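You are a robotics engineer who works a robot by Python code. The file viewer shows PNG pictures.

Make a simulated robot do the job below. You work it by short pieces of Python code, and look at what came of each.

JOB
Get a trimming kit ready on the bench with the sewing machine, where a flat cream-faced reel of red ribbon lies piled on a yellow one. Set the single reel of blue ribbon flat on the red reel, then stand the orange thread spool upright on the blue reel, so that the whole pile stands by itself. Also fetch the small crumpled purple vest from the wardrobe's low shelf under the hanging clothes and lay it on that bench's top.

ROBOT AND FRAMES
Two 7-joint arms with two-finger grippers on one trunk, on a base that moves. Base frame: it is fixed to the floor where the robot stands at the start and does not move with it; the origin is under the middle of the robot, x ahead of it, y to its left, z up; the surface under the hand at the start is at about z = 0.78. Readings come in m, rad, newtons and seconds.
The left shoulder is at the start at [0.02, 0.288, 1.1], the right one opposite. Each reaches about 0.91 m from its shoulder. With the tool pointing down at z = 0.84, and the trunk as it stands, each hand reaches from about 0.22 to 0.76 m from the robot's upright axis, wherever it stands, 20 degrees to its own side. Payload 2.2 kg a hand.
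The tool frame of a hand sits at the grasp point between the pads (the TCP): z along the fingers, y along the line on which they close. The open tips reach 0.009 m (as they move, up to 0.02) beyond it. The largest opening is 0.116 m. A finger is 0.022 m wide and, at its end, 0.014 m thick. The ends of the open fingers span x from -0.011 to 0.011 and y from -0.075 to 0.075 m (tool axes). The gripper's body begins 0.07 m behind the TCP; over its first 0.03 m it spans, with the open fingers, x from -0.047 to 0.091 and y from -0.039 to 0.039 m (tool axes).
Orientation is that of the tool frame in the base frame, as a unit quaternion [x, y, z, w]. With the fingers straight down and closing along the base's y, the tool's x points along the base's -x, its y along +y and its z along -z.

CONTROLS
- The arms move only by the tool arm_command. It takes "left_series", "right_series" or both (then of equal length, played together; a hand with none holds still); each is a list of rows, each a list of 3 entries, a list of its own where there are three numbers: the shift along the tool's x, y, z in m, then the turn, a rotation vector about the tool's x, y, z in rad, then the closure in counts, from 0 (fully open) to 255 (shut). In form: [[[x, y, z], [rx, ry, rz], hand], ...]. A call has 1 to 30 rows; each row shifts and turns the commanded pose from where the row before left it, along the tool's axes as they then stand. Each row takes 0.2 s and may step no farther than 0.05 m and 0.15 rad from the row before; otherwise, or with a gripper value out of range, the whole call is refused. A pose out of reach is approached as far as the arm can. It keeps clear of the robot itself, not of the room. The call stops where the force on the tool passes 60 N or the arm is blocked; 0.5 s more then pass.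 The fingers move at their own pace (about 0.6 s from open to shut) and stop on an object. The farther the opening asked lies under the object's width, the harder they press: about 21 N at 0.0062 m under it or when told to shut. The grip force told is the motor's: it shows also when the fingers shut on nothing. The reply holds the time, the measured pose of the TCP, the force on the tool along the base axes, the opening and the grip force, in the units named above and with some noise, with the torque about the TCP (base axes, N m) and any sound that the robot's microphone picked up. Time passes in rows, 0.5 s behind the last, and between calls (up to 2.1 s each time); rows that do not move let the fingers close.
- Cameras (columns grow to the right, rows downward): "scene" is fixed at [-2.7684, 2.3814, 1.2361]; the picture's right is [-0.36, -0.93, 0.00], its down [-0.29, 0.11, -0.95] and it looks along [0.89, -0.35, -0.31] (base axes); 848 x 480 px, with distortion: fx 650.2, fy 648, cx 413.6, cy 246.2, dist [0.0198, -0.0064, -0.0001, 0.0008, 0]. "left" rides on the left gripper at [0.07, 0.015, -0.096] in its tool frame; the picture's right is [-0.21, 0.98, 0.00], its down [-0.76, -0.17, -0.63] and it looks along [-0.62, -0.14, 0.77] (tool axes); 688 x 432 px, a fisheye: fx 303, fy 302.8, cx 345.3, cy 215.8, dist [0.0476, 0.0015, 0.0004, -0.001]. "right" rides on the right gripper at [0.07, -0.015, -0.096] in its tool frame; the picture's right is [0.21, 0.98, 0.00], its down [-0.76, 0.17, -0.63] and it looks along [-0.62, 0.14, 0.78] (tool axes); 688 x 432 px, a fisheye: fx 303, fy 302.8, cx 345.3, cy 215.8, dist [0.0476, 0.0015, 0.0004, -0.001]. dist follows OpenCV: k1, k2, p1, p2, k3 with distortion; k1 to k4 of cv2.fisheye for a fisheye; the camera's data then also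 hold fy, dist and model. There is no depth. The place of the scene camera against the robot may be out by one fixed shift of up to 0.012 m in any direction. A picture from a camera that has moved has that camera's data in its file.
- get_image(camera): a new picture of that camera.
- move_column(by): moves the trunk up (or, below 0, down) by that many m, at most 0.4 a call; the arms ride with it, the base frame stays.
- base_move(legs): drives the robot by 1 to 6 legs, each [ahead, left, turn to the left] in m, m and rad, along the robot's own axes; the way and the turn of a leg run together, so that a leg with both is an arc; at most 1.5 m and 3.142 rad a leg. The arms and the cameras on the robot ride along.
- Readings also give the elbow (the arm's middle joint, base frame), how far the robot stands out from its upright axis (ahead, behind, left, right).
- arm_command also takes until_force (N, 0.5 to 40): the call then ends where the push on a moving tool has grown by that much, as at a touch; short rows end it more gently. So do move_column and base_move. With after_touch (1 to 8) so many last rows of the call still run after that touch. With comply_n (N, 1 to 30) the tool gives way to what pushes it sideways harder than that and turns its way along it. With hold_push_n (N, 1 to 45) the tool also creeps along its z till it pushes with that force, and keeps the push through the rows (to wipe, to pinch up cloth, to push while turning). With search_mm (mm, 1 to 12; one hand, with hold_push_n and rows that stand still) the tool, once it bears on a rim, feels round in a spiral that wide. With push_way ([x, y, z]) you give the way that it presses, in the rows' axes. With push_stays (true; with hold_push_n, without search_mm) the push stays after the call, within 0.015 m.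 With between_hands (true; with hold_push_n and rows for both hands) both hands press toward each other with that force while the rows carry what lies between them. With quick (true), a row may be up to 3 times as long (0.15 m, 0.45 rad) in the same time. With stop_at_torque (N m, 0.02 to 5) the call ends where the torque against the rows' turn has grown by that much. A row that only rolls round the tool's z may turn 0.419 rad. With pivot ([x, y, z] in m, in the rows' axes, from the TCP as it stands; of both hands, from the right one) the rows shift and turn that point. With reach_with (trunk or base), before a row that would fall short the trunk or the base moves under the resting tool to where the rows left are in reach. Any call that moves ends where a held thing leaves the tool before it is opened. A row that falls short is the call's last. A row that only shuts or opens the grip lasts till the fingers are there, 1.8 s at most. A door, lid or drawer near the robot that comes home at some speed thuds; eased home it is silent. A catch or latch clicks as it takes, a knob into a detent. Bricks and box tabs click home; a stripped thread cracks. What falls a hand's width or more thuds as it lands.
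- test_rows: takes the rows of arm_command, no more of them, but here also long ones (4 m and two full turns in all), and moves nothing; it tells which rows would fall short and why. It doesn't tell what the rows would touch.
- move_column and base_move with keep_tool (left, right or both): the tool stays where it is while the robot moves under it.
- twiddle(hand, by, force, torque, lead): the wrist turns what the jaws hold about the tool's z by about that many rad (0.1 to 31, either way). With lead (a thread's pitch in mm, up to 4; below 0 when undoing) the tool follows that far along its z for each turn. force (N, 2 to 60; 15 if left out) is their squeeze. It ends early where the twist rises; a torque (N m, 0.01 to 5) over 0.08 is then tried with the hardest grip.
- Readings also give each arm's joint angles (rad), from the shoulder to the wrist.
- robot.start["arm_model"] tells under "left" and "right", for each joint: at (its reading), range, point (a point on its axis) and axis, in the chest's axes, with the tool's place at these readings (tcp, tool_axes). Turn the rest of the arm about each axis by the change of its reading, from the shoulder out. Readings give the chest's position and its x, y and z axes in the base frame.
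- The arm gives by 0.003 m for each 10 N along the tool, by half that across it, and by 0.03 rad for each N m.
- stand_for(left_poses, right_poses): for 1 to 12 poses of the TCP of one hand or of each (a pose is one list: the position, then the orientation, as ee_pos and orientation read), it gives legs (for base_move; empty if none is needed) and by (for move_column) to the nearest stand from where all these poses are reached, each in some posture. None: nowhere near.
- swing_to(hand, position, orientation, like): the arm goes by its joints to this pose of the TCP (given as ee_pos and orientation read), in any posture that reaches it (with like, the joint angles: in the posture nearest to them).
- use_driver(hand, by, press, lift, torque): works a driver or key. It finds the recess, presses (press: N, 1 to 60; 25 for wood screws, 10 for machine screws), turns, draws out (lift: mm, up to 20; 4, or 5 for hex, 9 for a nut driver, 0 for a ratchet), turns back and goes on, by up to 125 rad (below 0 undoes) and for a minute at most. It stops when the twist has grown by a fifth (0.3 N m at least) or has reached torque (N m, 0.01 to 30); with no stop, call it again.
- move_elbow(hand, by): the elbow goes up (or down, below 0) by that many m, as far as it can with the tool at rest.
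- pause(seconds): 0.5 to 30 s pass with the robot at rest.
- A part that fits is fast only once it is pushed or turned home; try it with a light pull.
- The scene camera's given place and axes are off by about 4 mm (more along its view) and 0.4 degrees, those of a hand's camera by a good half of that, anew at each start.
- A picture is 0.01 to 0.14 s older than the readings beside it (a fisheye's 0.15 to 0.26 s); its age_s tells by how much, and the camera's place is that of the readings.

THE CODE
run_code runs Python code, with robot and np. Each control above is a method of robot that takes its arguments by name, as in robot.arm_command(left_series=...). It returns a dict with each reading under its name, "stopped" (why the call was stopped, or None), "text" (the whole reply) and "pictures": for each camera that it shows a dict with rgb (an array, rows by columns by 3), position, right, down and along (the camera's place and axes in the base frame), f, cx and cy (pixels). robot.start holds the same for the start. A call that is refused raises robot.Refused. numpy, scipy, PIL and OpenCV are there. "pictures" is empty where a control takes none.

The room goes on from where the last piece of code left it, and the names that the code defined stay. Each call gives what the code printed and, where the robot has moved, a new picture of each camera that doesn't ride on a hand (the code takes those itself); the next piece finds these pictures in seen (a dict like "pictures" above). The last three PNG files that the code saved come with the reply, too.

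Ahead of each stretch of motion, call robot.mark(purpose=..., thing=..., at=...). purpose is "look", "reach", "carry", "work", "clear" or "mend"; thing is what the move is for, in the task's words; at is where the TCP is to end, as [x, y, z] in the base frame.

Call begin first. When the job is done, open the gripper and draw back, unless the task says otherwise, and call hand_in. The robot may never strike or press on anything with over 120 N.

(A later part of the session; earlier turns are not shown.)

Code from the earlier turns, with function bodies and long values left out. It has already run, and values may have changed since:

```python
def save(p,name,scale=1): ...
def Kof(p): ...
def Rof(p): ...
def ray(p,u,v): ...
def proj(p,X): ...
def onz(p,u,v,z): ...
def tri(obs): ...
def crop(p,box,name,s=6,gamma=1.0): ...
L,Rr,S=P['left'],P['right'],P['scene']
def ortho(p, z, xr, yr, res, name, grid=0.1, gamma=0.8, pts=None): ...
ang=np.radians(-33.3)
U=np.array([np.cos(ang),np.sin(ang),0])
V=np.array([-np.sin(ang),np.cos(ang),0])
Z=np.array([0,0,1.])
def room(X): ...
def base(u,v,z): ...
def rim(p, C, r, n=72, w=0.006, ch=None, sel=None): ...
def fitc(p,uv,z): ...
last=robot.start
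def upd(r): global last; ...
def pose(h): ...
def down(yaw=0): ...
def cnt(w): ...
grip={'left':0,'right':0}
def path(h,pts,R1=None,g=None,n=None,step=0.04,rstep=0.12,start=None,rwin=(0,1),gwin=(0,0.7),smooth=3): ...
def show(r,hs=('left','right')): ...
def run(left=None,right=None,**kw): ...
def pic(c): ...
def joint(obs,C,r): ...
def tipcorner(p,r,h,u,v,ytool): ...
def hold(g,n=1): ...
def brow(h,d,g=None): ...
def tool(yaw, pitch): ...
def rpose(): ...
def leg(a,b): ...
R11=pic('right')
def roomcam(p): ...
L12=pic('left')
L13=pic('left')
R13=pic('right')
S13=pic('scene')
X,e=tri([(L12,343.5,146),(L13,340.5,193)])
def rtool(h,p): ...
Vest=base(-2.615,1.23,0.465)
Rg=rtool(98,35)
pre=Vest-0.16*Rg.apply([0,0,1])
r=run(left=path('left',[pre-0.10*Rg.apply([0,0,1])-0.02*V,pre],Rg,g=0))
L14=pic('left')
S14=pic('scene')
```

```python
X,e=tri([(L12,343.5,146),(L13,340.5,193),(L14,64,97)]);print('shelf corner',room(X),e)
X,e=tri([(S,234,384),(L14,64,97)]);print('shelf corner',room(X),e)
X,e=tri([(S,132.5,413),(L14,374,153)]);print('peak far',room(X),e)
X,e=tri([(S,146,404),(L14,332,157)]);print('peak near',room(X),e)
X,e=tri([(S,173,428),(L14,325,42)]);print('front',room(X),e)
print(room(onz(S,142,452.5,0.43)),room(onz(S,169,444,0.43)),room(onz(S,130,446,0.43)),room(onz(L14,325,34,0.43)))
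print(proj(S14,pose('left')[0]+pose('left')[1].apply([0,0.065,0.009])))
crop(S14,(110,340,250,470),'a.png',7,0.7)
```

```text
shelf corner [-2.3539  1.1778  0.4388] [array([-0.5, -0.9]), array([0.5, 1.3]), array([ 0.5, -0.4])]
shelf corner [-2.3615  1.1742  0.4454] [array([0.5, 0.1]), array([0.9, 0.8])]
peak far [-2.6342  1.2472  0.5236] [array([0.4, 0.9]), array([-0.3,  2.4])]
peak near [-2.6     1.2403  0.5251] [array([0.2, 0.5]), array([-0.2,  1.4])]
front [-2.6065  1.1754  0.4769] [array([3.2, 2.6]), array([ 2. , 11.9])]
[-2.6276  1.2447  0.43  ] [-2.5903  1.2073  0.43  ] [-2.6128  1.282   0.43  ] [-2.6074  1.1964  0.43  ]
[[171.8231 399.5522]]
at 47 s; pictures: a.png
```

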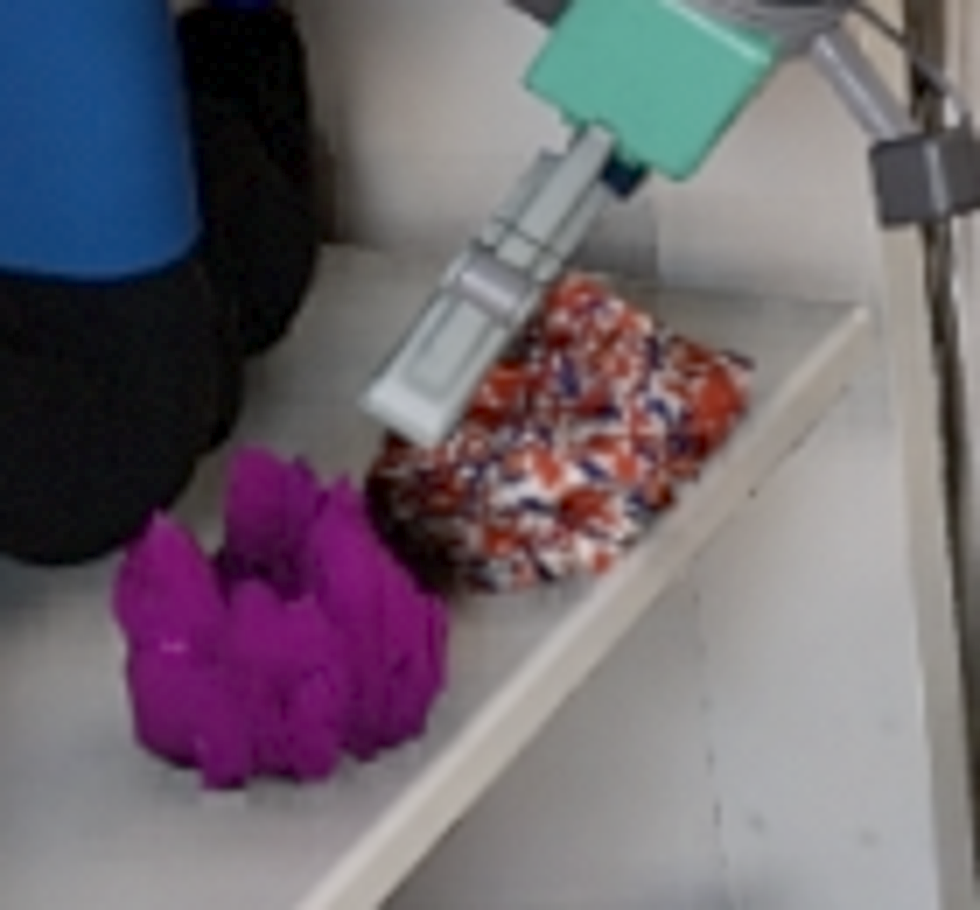

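```python
Gv=base(-2.617,1.222,0.480); Rv=rtool(95,35)
robot.mark(purpose='reach',thing='purple vest',at=Gv.tolist())
r=run(left=path('left',[Gv-0.07*Rv.apply([0,0,1]),Gv],Rv,g=cnt(0.086),gwin=(0,0.4),start=(pre,Rg),step=0.032))
print(room(pose('left')[0]))
L15=pic('left')
if r['stopped'] is None and np.linalg.norm(r['left_force'])<4:
    r=run(left=hold(255))
L16=pic('left');S16=pic('scene')
crop(L15,(0,0,688,432),'a.png',2,0.7);crop(L16,(0,0,688,432),'b.png',2,0.7);crop(S16,(110,340,250,470),'c.png',7,0.7)
```

```text
t 48.6 stopped None
left [-1.5178, 2.458, 0.4767] [-0.491, 0.817, 0.156, 0.258] F [0.0, -0.3, 0.8] T [0.04, 0.01, -0.02] open 0.0844 gf 0.1 elbow [-1.7528, 2.1878, 0.8872] q [1.599, 0.552, 0.693, 1.29, -2.173, -0.335, 1.321]
base [-1.4572, 1.7011, 1.177] chest [-1.455, 1.7024, 0.9005] out [0.703, 0.312, 0.545, 0.473] trunk [-0.044, 0.446]
left joints allow a turn about the tool's z of [5.411, -2.618]
[-2.6181  1.2211  0.4767]
t 50.8 stopped None
left [-1.5179, 2.4578, 0.477] [-0.49, 0.818, 0.155, 0.258] F [0.0, -0.3, -0.7] T [-0.02, 0.02, -0.01] open 0.0264 gf 17.6 elbow [-1.7528, 2.1878, 0.8872] q [1.6, 0.552, 0.688, 1.29, -2.168, -0.332, 1.314]
base [-1.4573, 1.7011, 1.177] chest [-1.455, 1.7025, 0.9005] out [0.703, 0.312, 0.545, 0.473] trunk [-0.044, 0.446]
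left_mean force [0.1, -0.02, 0.13]
right_mean force [0.04, -0.04, -0.13]
left joints allow a turn about the tool's z of [5.411, -2.618]
at 51 s; pictures: scene, a.png, b.png, c.png
```

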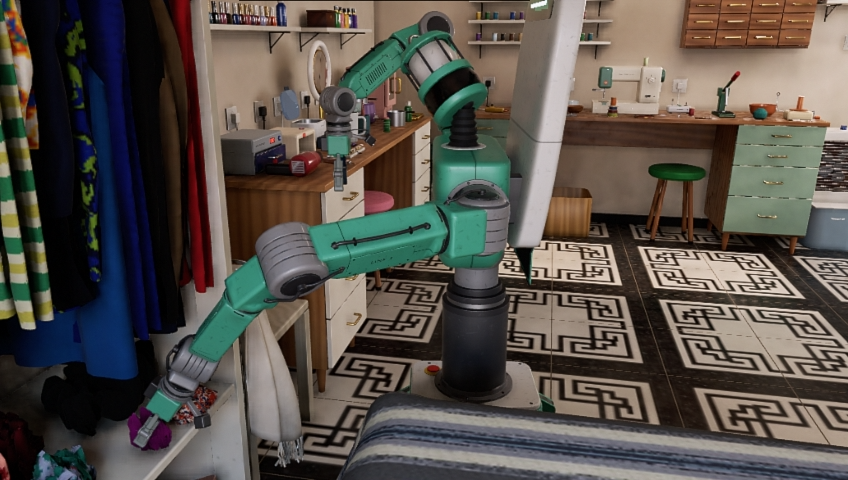

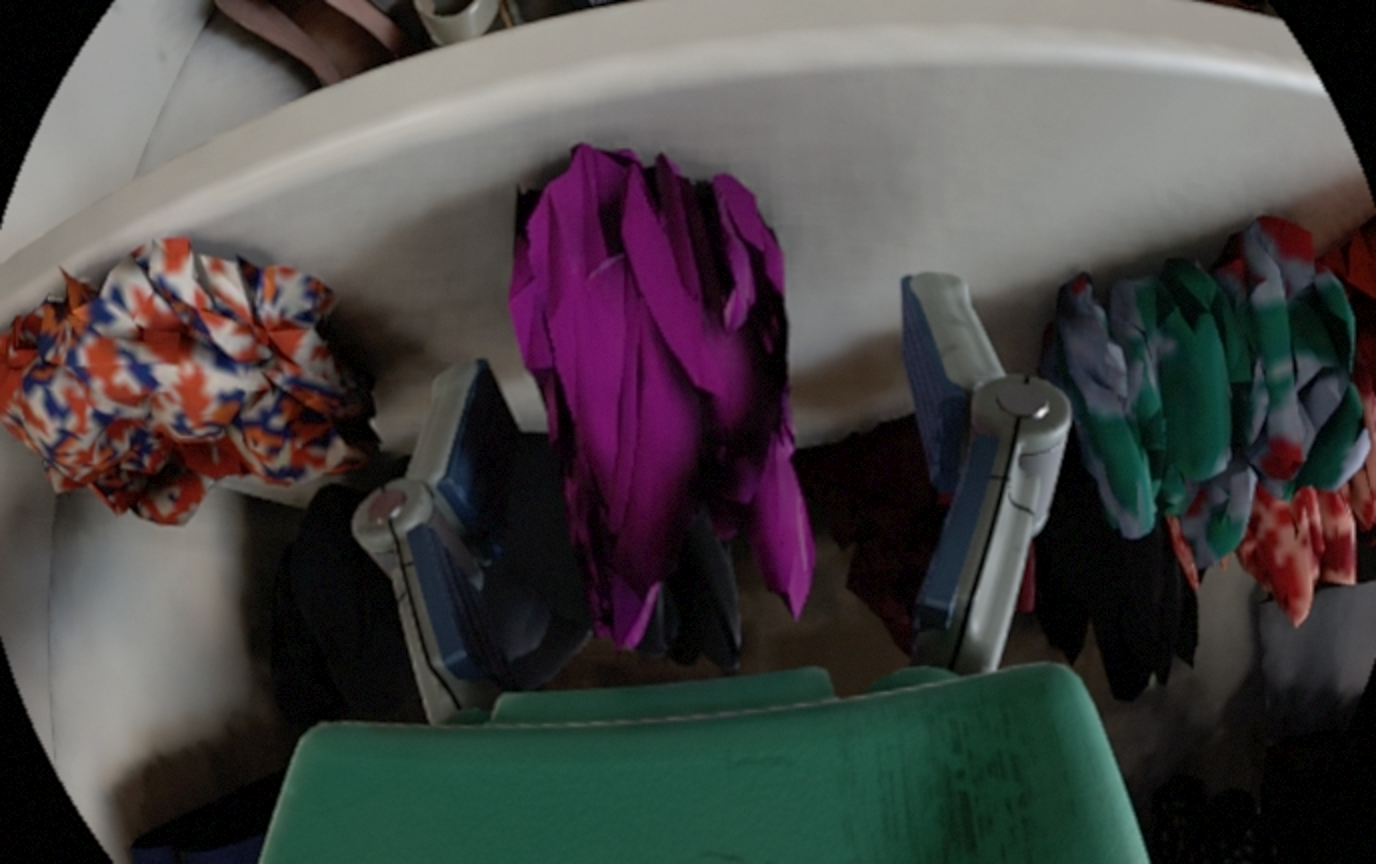

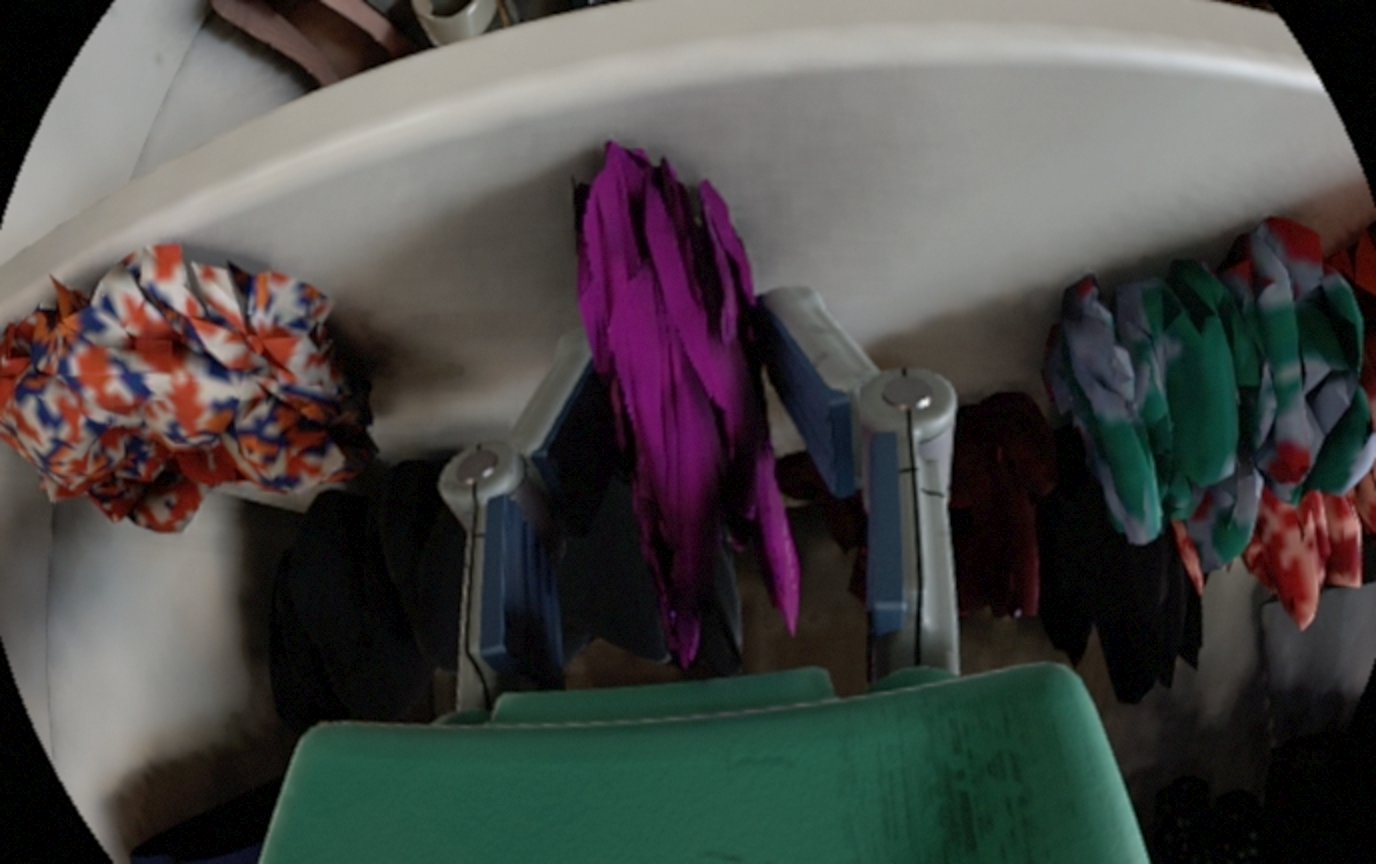

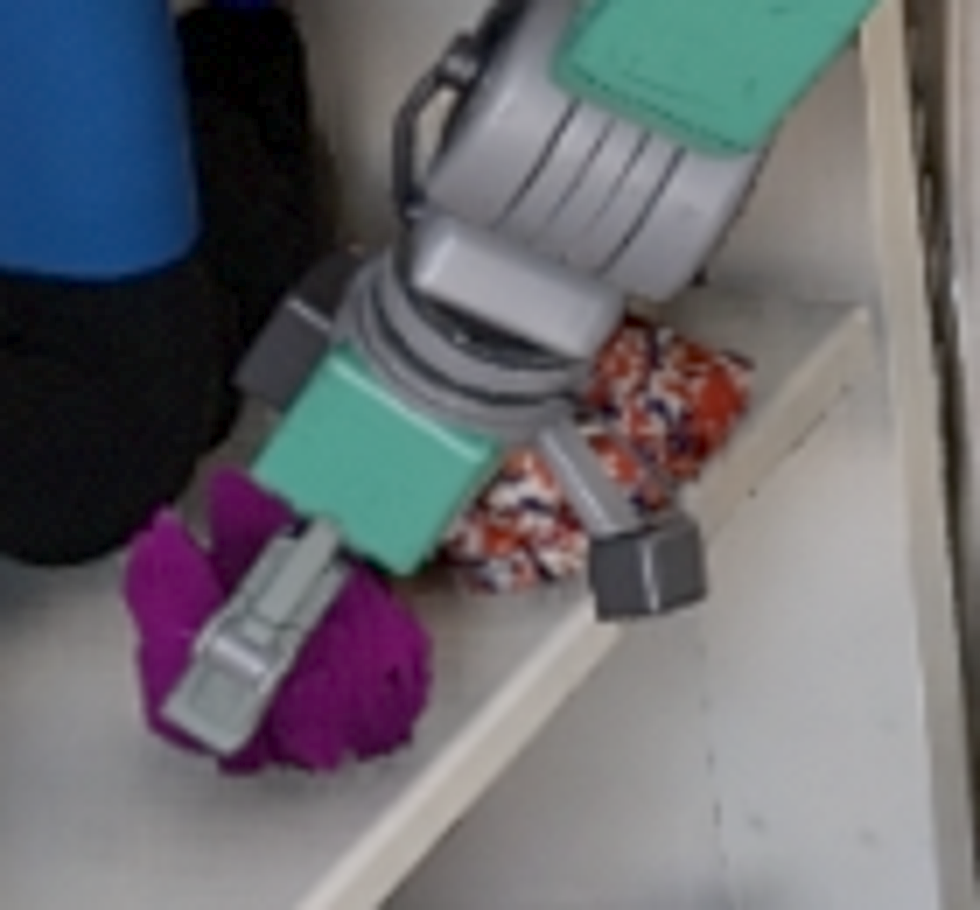

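```python
def rel(a,l,z,q=None):
    q=rpose() if q is None else q; h=np.radians(q[2])
    return base(q[0]+a*np.cos(h)-l*np.sin(h),q[1]+a*np.sin(h)+l*np.cos(h),z)
Pv=base(0.465,0.265,0.782+0.037)
Cv=rel(0.50,0.28,0.76); print(room(Cv))
rows=path('left',[Gv+0.05*Z-0.01*V,base(-2.60,1.11,0.61),Cv],Rv,start=(Gv,Rv),step=0.04)
print(robot.test_rows(left_series=rows)['text'])
robot.mark(purpose='carry',thing='purple vest',at=Pv.tolist())
r=run(left=rows)
L17=pic('left');S17=pic('scene')
crop(L17,(0,0,688,432),'a.png',2,0.7);crop(S17,(0,220,360,480),'b.png',4,0.7)
def sim(a,b,pts,n=10):
    lg=leg(a,b);q=np.array(a,float);o=[]
    for i in range(n*10):
        h=np.radians(q[2]);q=q+np.array([lg[0]*np.cos(h)-lg[1]*np.sin(h),lg[0]*np.sin(h)+lg[1]*np.cos(h),np.degrees(lg[2])])/(n*10)
        if i%10==9:o.append(np.r_[q,np.concatenate([room(rel(*p,0,q))[:2] for p in pts])])
    return np.array(o).round(2)
W1=[-1.25,0.1,70];W2=[-0.08,-0.15,20]
print(sim(rpose(),W1,[(0.56,0.28),(0.42,-0.22)]));print(sim(W1,W2,[(0.56,0.28),(0.42,-0.22)]))
```

```text
[-2.5202  1.0608  0.76  ]
every row is in reach
t 53.5 stopped None
left [-1.5258, 2.2735, 0.7559] [-0.49, 0.819, 0.154, 0.258] F [-0.7, -1.0, -0.6] T [-0.02, -0.02, -0.01] open 0.0241 gf 18.7 elbow [-1.8842, 2.1065, 1.0635] q [2.372, 0.86, 0.696, 2.238, -1.96, -0.876, 1.363]
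base [-1.4572, 1.7011, 1.177] chest [-1.4554, 1.7017, 0.9005] out [0.527, 0.313, 0.632, 0.473] trunk [-0.044, 0.446]
left joints allow a turn about the tool's z of [5.585, -1.745]
[[-2.05  0.59 97.66 -2.4   1.11 -1.89  1.04]
 [-1.95  0.56 94.59 -2.27  1.09 -1.77  0.99]
 [-1.85  0.52 91.52 -2.15  1.07 -1.64  0.94]
 [-1.76  0.47 88.44 -2.02  1.04 -1.53  0.89]
 [-1.67  0.42 85.37 -1.9   1.   -1.41  0.82]
 [-1.58  0.37 82.29 -1.78  0.96 -1.3   0.75]
 [-1.49  0.31 79.22 -1.66  0.91 -1.19  0.68]
 [-1.4   0.24 76.15 -1.54  0.85 -1.09  0.6 ]
 [-1.32  0.18 73.07 -1.43  0.79 -0.99  0.51]
 [-1.25  0.1  70.   -1.32  0.72 -0.9   0.42]]
[[-1.13  0.12 65.   -1.15  0.75 -0.75  0.41]
 [-1.01  0.14 60.   -0.97  0.76 -0.61  0.39]
 [-0.88  0.14 55.   -0.79  0.76 -0.46  0.35]
 [-0.76  0.13 50.   -0.61  0.74 -0.32  0.31]
 [-0.64  0.11 45.   -0.44  0.7  -0.18  0.25]
 [-0.52  0.08 40.   -0.27  0.65 -0.05  0.18]
 [-0.4   0.04 35.   -0.1   0.59  0.07  0.1 ]
 [-0.29 -0.01 30.    0.06  0.51  0.19  0.  ]
 [-0.18 -0.08 25.    0.21  0.42  0.29 -0.1 ]
 [-0.08 -0.14 20.    0.35  0.31  0.39 -0.21]]
at 53 s; pictures: scene, a.png, b.png
```

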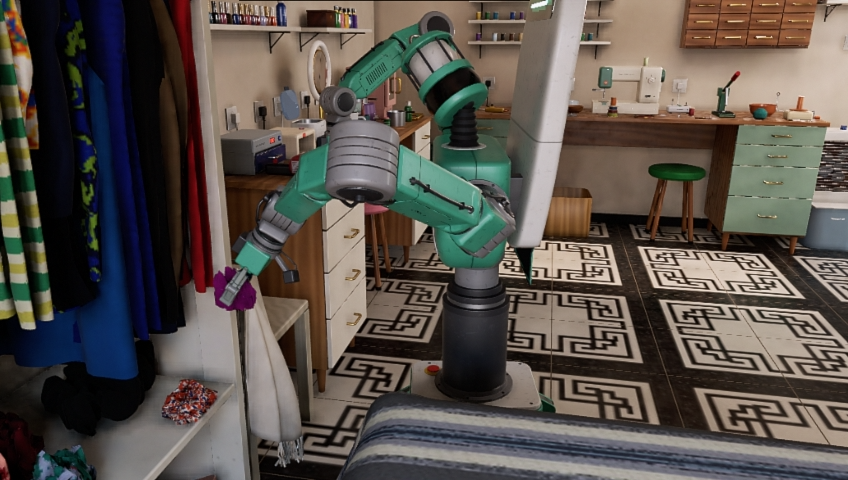

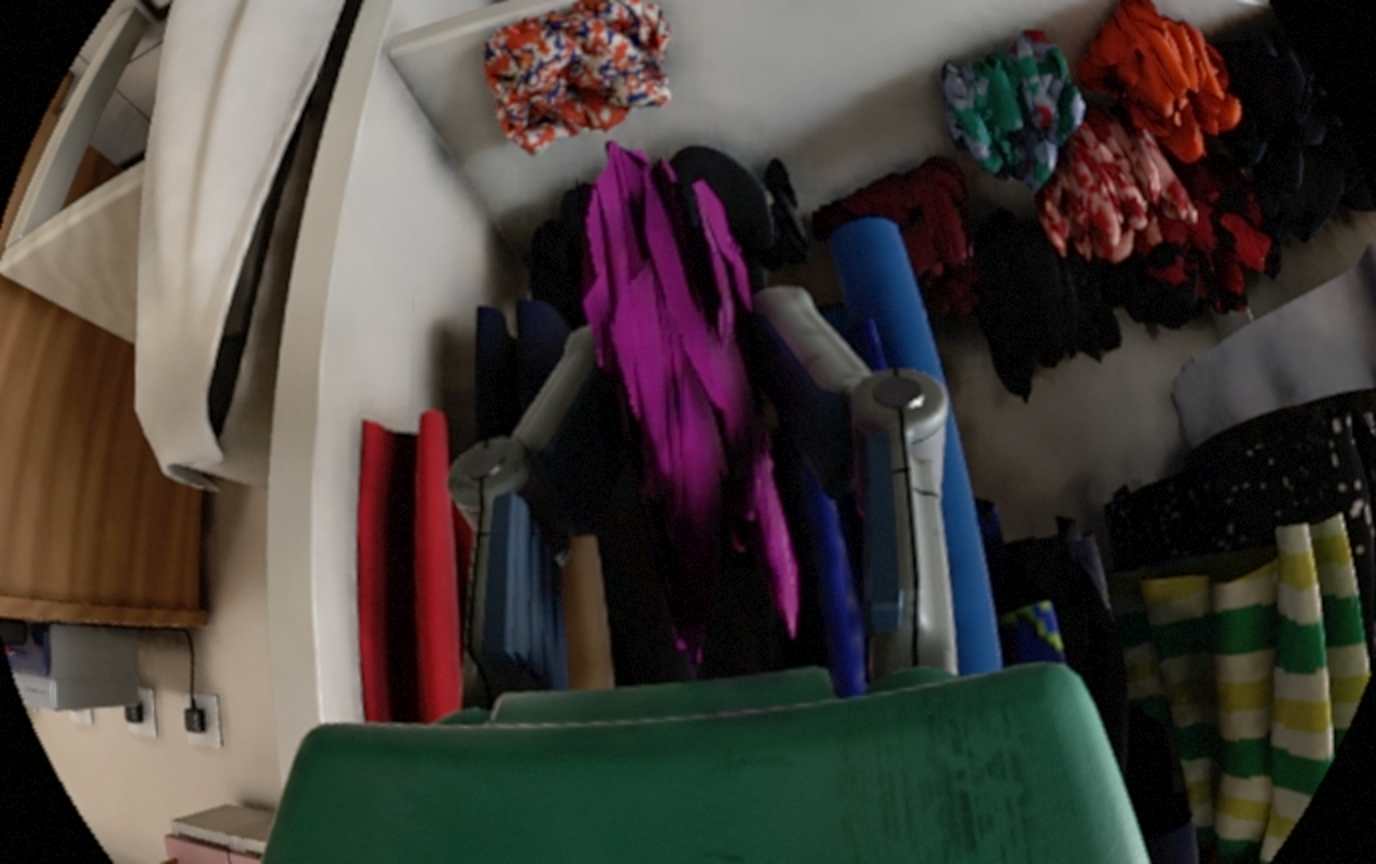

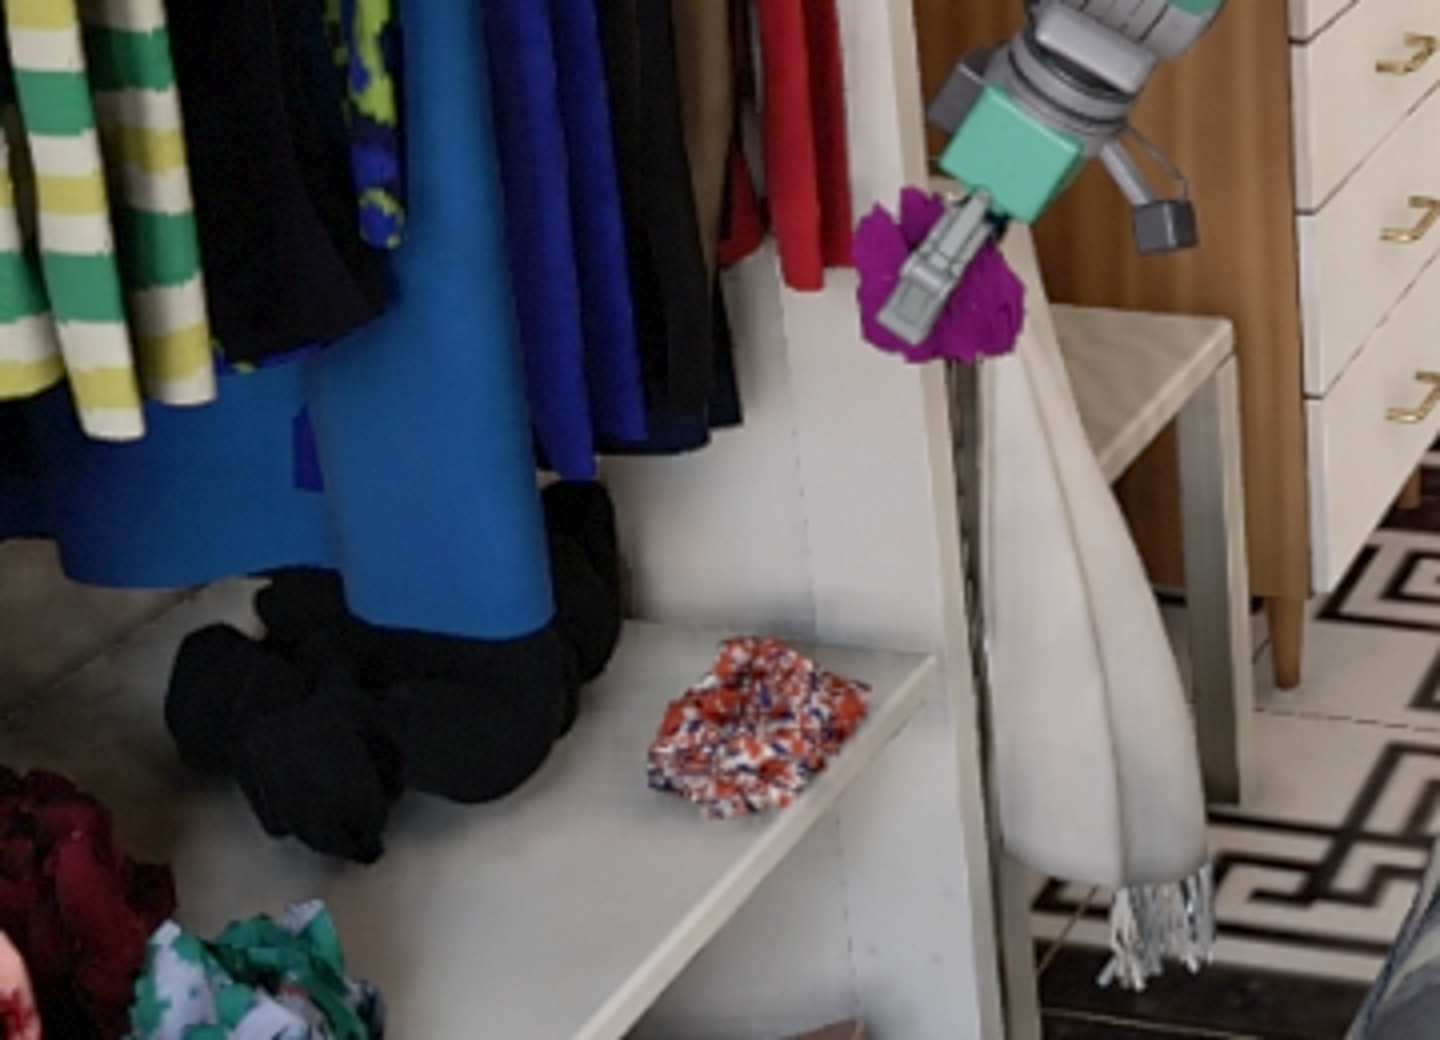

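```python
W1=[-1.35,0.0,78];W2=[-0.09,-0.15,20]
print(sim(rpose(),W1,[(0.56,0.28),(0.42,-0.22)])[:4],leg(rpose(),W1),leg(W1,W2))
r=upd(robot.move_column(by=0.2)); show(r,['left'])
if r['stopped'] is None and r['left_opening']>0.012:
    r=upd(robot.base_move(legs=[leg(rpose(),W1),leg(W1,W2)])); print(rpose()); show(r)
L18=pic('left');R18=pic('right');S18=pic('scene')
crop(L18,(0,0,688,432),'a.png',2,0.8);crop(R18,(0,0,688,432),'b.png',2,0.8)
ortho(roomcam(R18),0.782,(0.3,0.8),(-0.1,0.7),0.001,'c.png',grid=0.05,pts=[room(Pv)])
```

```text
[[-2.06  0.57 98.46 -2.42  1.09 -1.91  1.02]
 [-1.97  0.52 96.19 -2.31  1.05 -1.8   0.97]
 [-1.89  0.47 93.92 -2.2   1.01 -1.7   0.9 ]
 [-1.8   0.41 91.64 -2.1   0.96 -1.59  0.84]] [-0.6169211400634461, -0.814015291394253, -0.39683782435853493] [0.7448250075846763, -1.0955231903945803, -1.0122909661567112]
t 56.5 stopped None
left [-1.5254, 2.273, 0.9549] [-0.489, 0.819, 0.153, 0.258] F [-0.5, -0.8, -0.8] T [-0.01, 0.02, -0.03] open 0.0241 gf 18.6 elbow [-1.8861, 2.1081, 1.265] q [2.365, 0.866, 0.707, 2.239, -1.96, -0.883, 1.361]
base [-1.4573, 1.7011, 1.177] chest [-1.4558, 1.703, 1.0999] out [0.527, 0.312, 0.634, 0.473] trunk [-0.244, 0.246]
[-0.0704 -0.1594 21.7263]
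t 67.9 stopped None
left [0.4059, 0.0816, 0.957] [0.147, 0.942, -0.044, 0.298] F [-0.6, -0.6, 0.3] T [0.02, 0.03, -0.01] open 0.0241 gf 19.0 elbow [0.1766, 0.4062, 1.2633] q [2.367, 0.866, 0.707, 2.239, -1.958, -0.885, 1.36]
right [0.1553, -0.3822, 1.0678] [0.101, 0.995, 0.003, -0.002] F [-0.2, -0.3, 0.6] T [0.05, 0.02, 0.0] open 0.0685 gf 0.1 elbow [-0.1197, -0.5058, 1.4389] q [2.967, 0.349, 0.454, 2.185, -0.466, -0.997, 0.688]
base [-0.1464, -0.0946, -0.202] chest [-0.1396, -0.0937, 1.0994] out [0.527, 0.307, 0.631, 0.477] trunk [-0.244, 0.246]
cut short leg 2
at 68 s; pictures: scene, a.png, b.png, c.png
```

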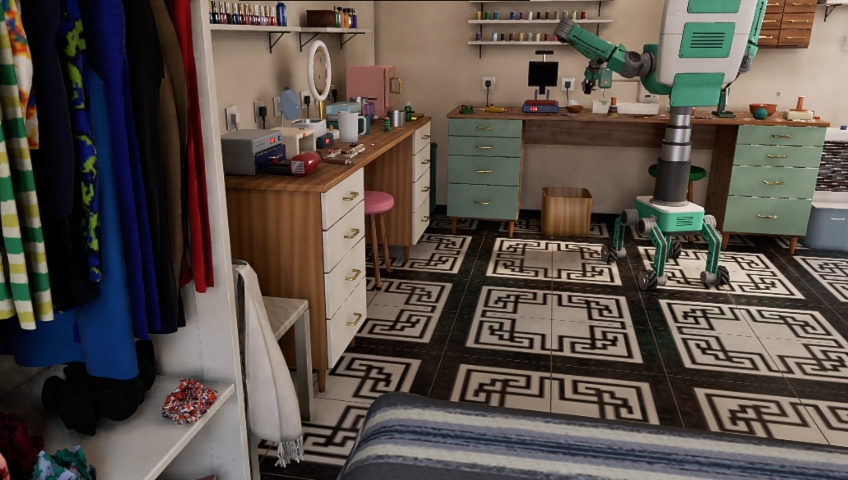

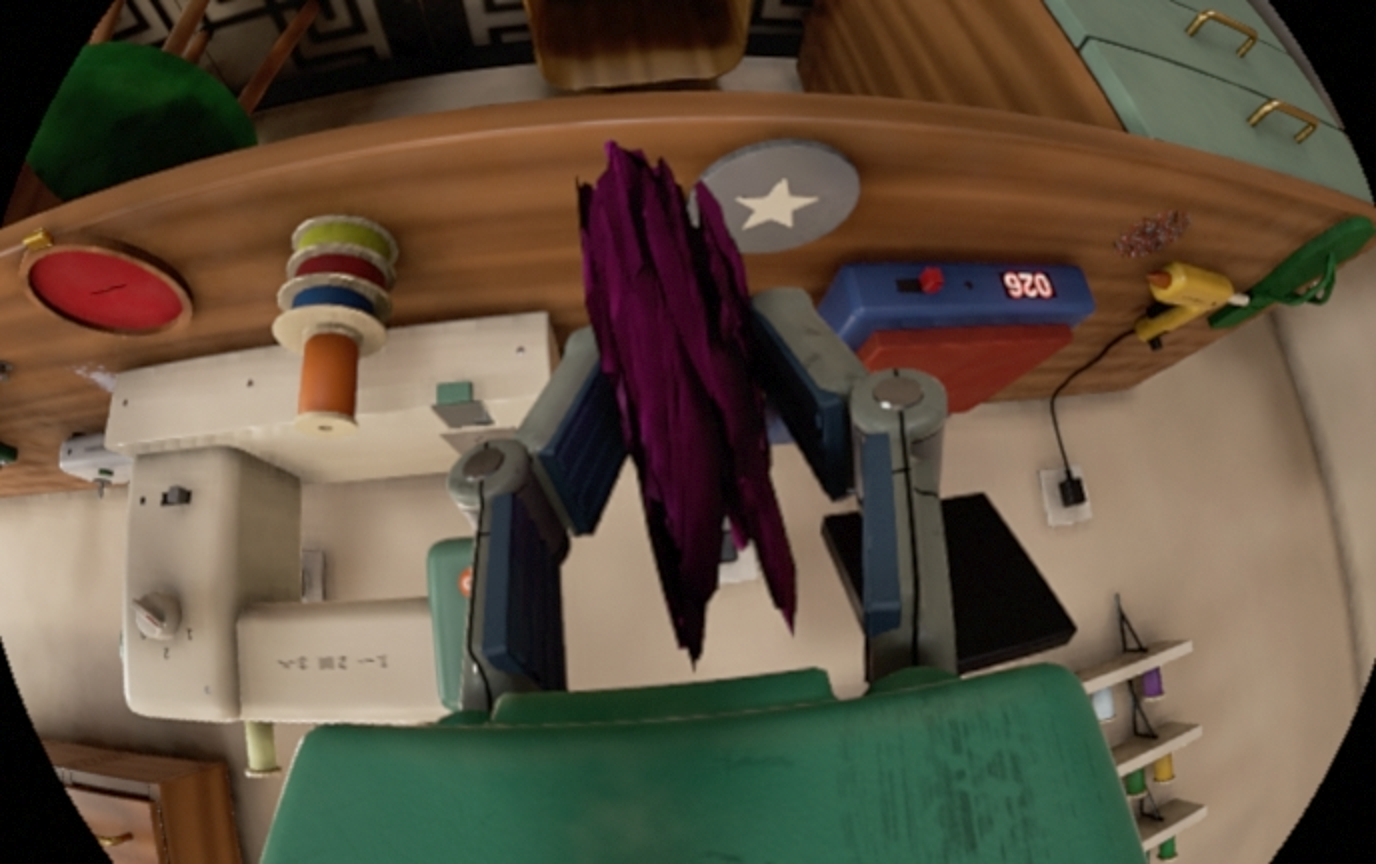

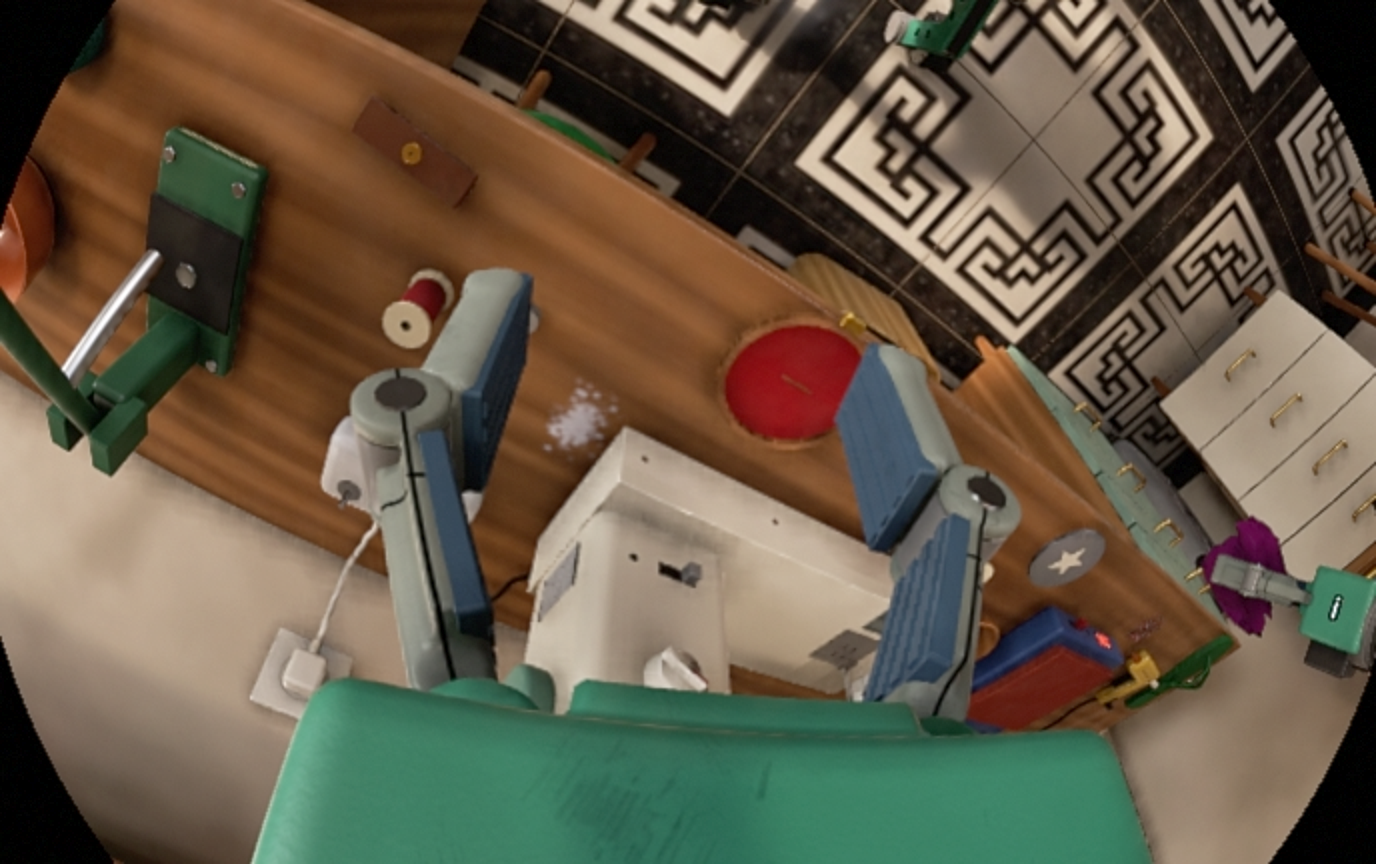

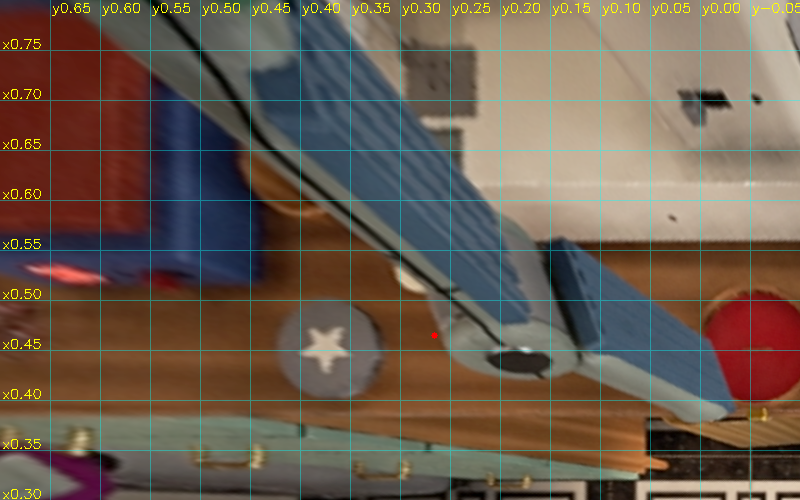

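```python
print(room(onz(L18,388,102,0.785)),room(onz(L18,273,156,0.782)),room(onz(L18,163,214,0.895)))
Pv=base(0.470,0.260,0.819); Rp=rtool(0,35)
rows=path('left',[Pv+0.09*Z-0.02*U,Pv+0.012*Z],Rp,step=0.036)
t=robot.test_rows(left_series=rows)['text'];print(t)
robot.mark(purpose='carry',thing='purple vest',at=Pv.tolist())
r=run(left=rows); print(room(pose('left')[0]))
if r['stopped'] is None:
    dz=pose('left')[0][2]-Pv[2]+0.004; n=int(np.ceil(dz/0.0025))
    r=run(left=[brow('left',[0,0,-dz/n]) for i in range(n)],until_force=2.0); print(room(pose('left')[0]))
L19=pic('left');R19=pic('right');S19=pic('scene')
crop(L19,(0,0,688,432),'a.png',2,0.8);crop(R19,(440,220,640,380),'b.png',5,0.8);crop(S19,(550,70,650,130),'c.png',10,0.8)
```

```text
[0.4504 0.3766 0.785 ] [0.5646 0.2354 0.782 ] [0.451  0.1335 0.895 ]
every row is in reach
t 70.3 stopped None
left [0.5358, -0.042, 0.829] [0.273, 0.915, -0.086, 0.285] F [-0.1, -0.1, 0.6] T [0.0, -0.01, 0.01] open 0.0241 gf 19.1 elbow [0.2829, 0.2605, 1.188] q [1.897, 0.464, 0.785, 1.592, -1.864, -0.501, 1.016]
base [-0.1465, -0.0943, -0.202] chest [-0.1386, -0.0923, 1.1008] out [0.684, 0.307, 0.515, 0.474] trunk [-0.244, 0.246]
left joints allow a turn about the tool's z of [5.411, -2.269]
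[0.4709 0.2591 0.829 ]
t 72.3 stopped stopped in row 6 (left hand): the force on the tool changed by as much as was asked; the commanded pose now lies on the row's line, as far along as the tool got
left [0.5357, -0.0385, 0.8159] [0.273, 0.914, -0.087, 0.286] F [0.5, 0.1, -0.8] T [-0.03, -0.02, -0.01] open 0.0241 gf 18.6 elbow [0.2838, 0.2625, 1.181] q [1.874, 0.464, 0.778, 1.587, -1.906, -0.487, 1.047]
base [-0.1466, -0.0943, -0.202] chest [-0.1386, -0.0925, 1.1008] out [0.683, 0.307, 0.515, 0.474] trunk [-0.244, 0.246]
left joints allow a turn about the tool's z of [5.411, -2.269]
stopped in row 6 (left hand) the force on the tool changed by as much as was asked; the commanded pose now lies on the row's line, as far along as the tool got
[0.4689 0.2619 0.8159]
at 72 s; pictures: scene, a.png, b.png, c.png
```

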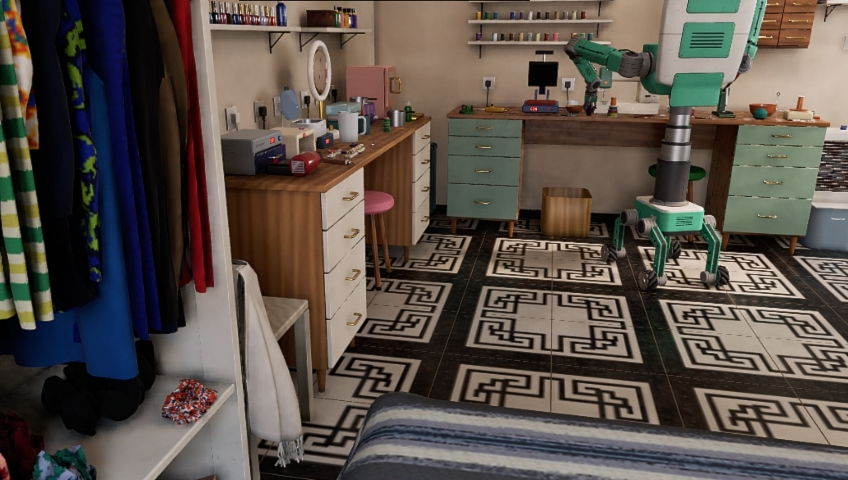

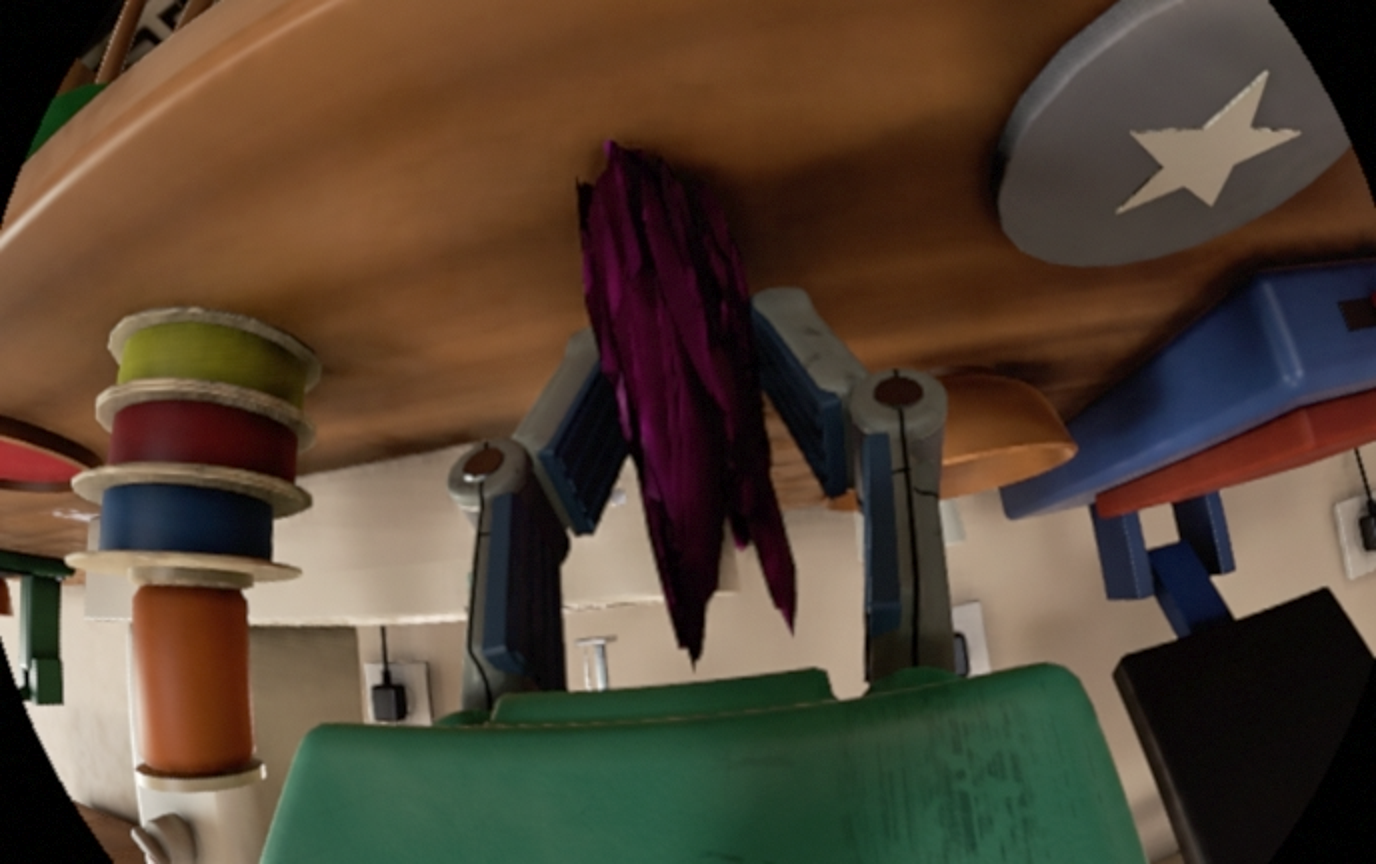

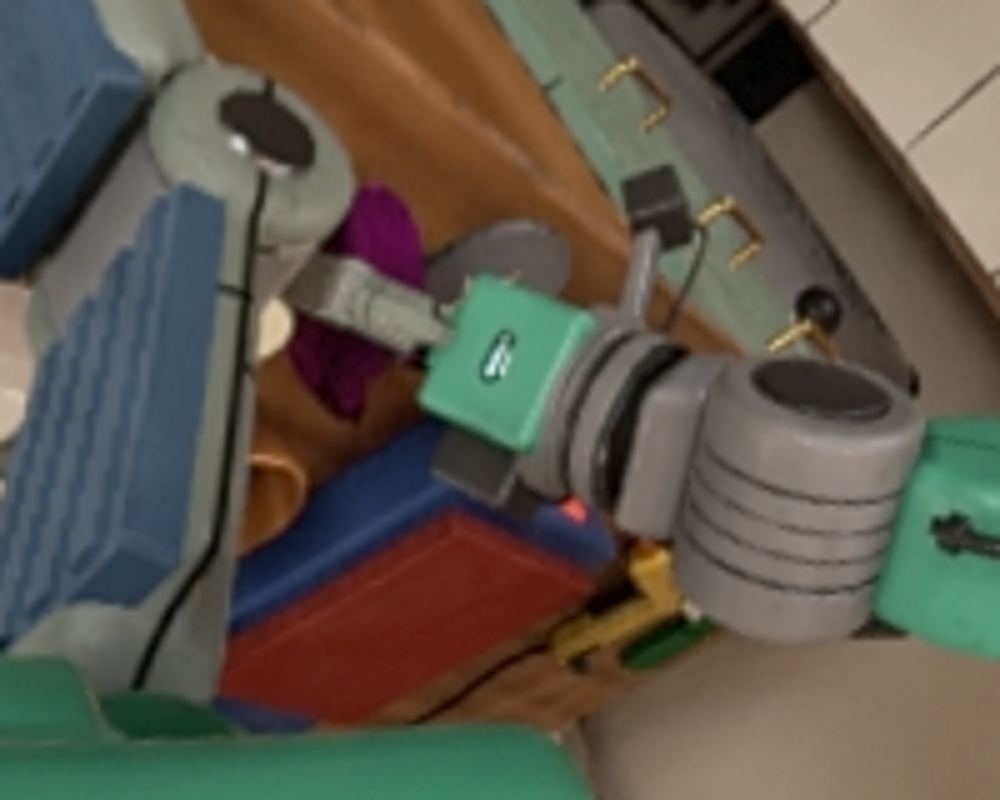

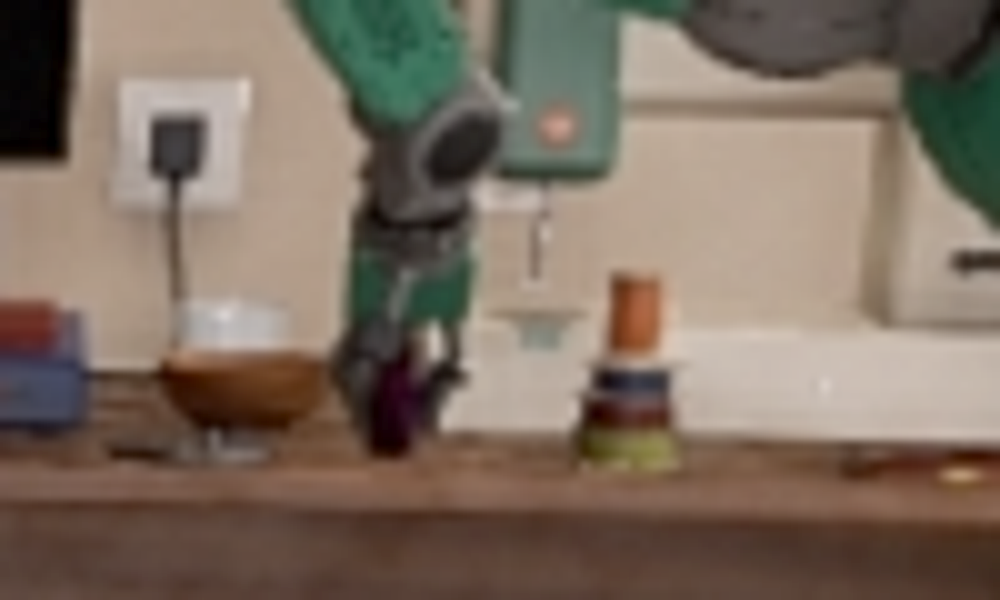

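```python
p0,R0=pose('left'); E=p0-0.19*R0.apply([0,0,1])
robot.mark(purpose='clear',thing='purple vest',at=E.tolist())
g=round(cnt(0.086)); grip['left']=g
r=run(left=hold(g)+path('left',[E],R0,step=0.036))
print([l for l in r['text'].split('\n') if 'sound' in l or 'heard' in l])
L20=pic('left');R20=pic('right');S20=pic('scene')
crop(L20,(0,0,688,432),'a.png',2,0.8);crop(R20,(440,220,640,380),'b.png',5,0.8);crop(S20,(550,70,650,130),'c.png',10,0.8)
```

```text
t 75.3 stopped None
left [0.4441, 0.0229, 0.9707] [0.273, 0.914, -0.087, 0.287] F [0.4, 0.5, -0.3] T [0.02, 0.0, -0.01] open 0.0844 gf 0.1 elbow [0.2013, 0.3636, 1.2779] q [2.313, 0.728, 0.754, 2.033, -1.724, -0.679, 0.967]
base [-0.1466, -0.0943, -0.202] chest [-0.1404, -0.0907, 1.1009] out [0.592, 0.308, 0.597, 0.473] trunk [-0.244, 0.246]
left joints allow a turn about the tool's z of [4.014, -2.094]
[]
at 75 s; pictures: scene, a.png, b.png, c.png
```

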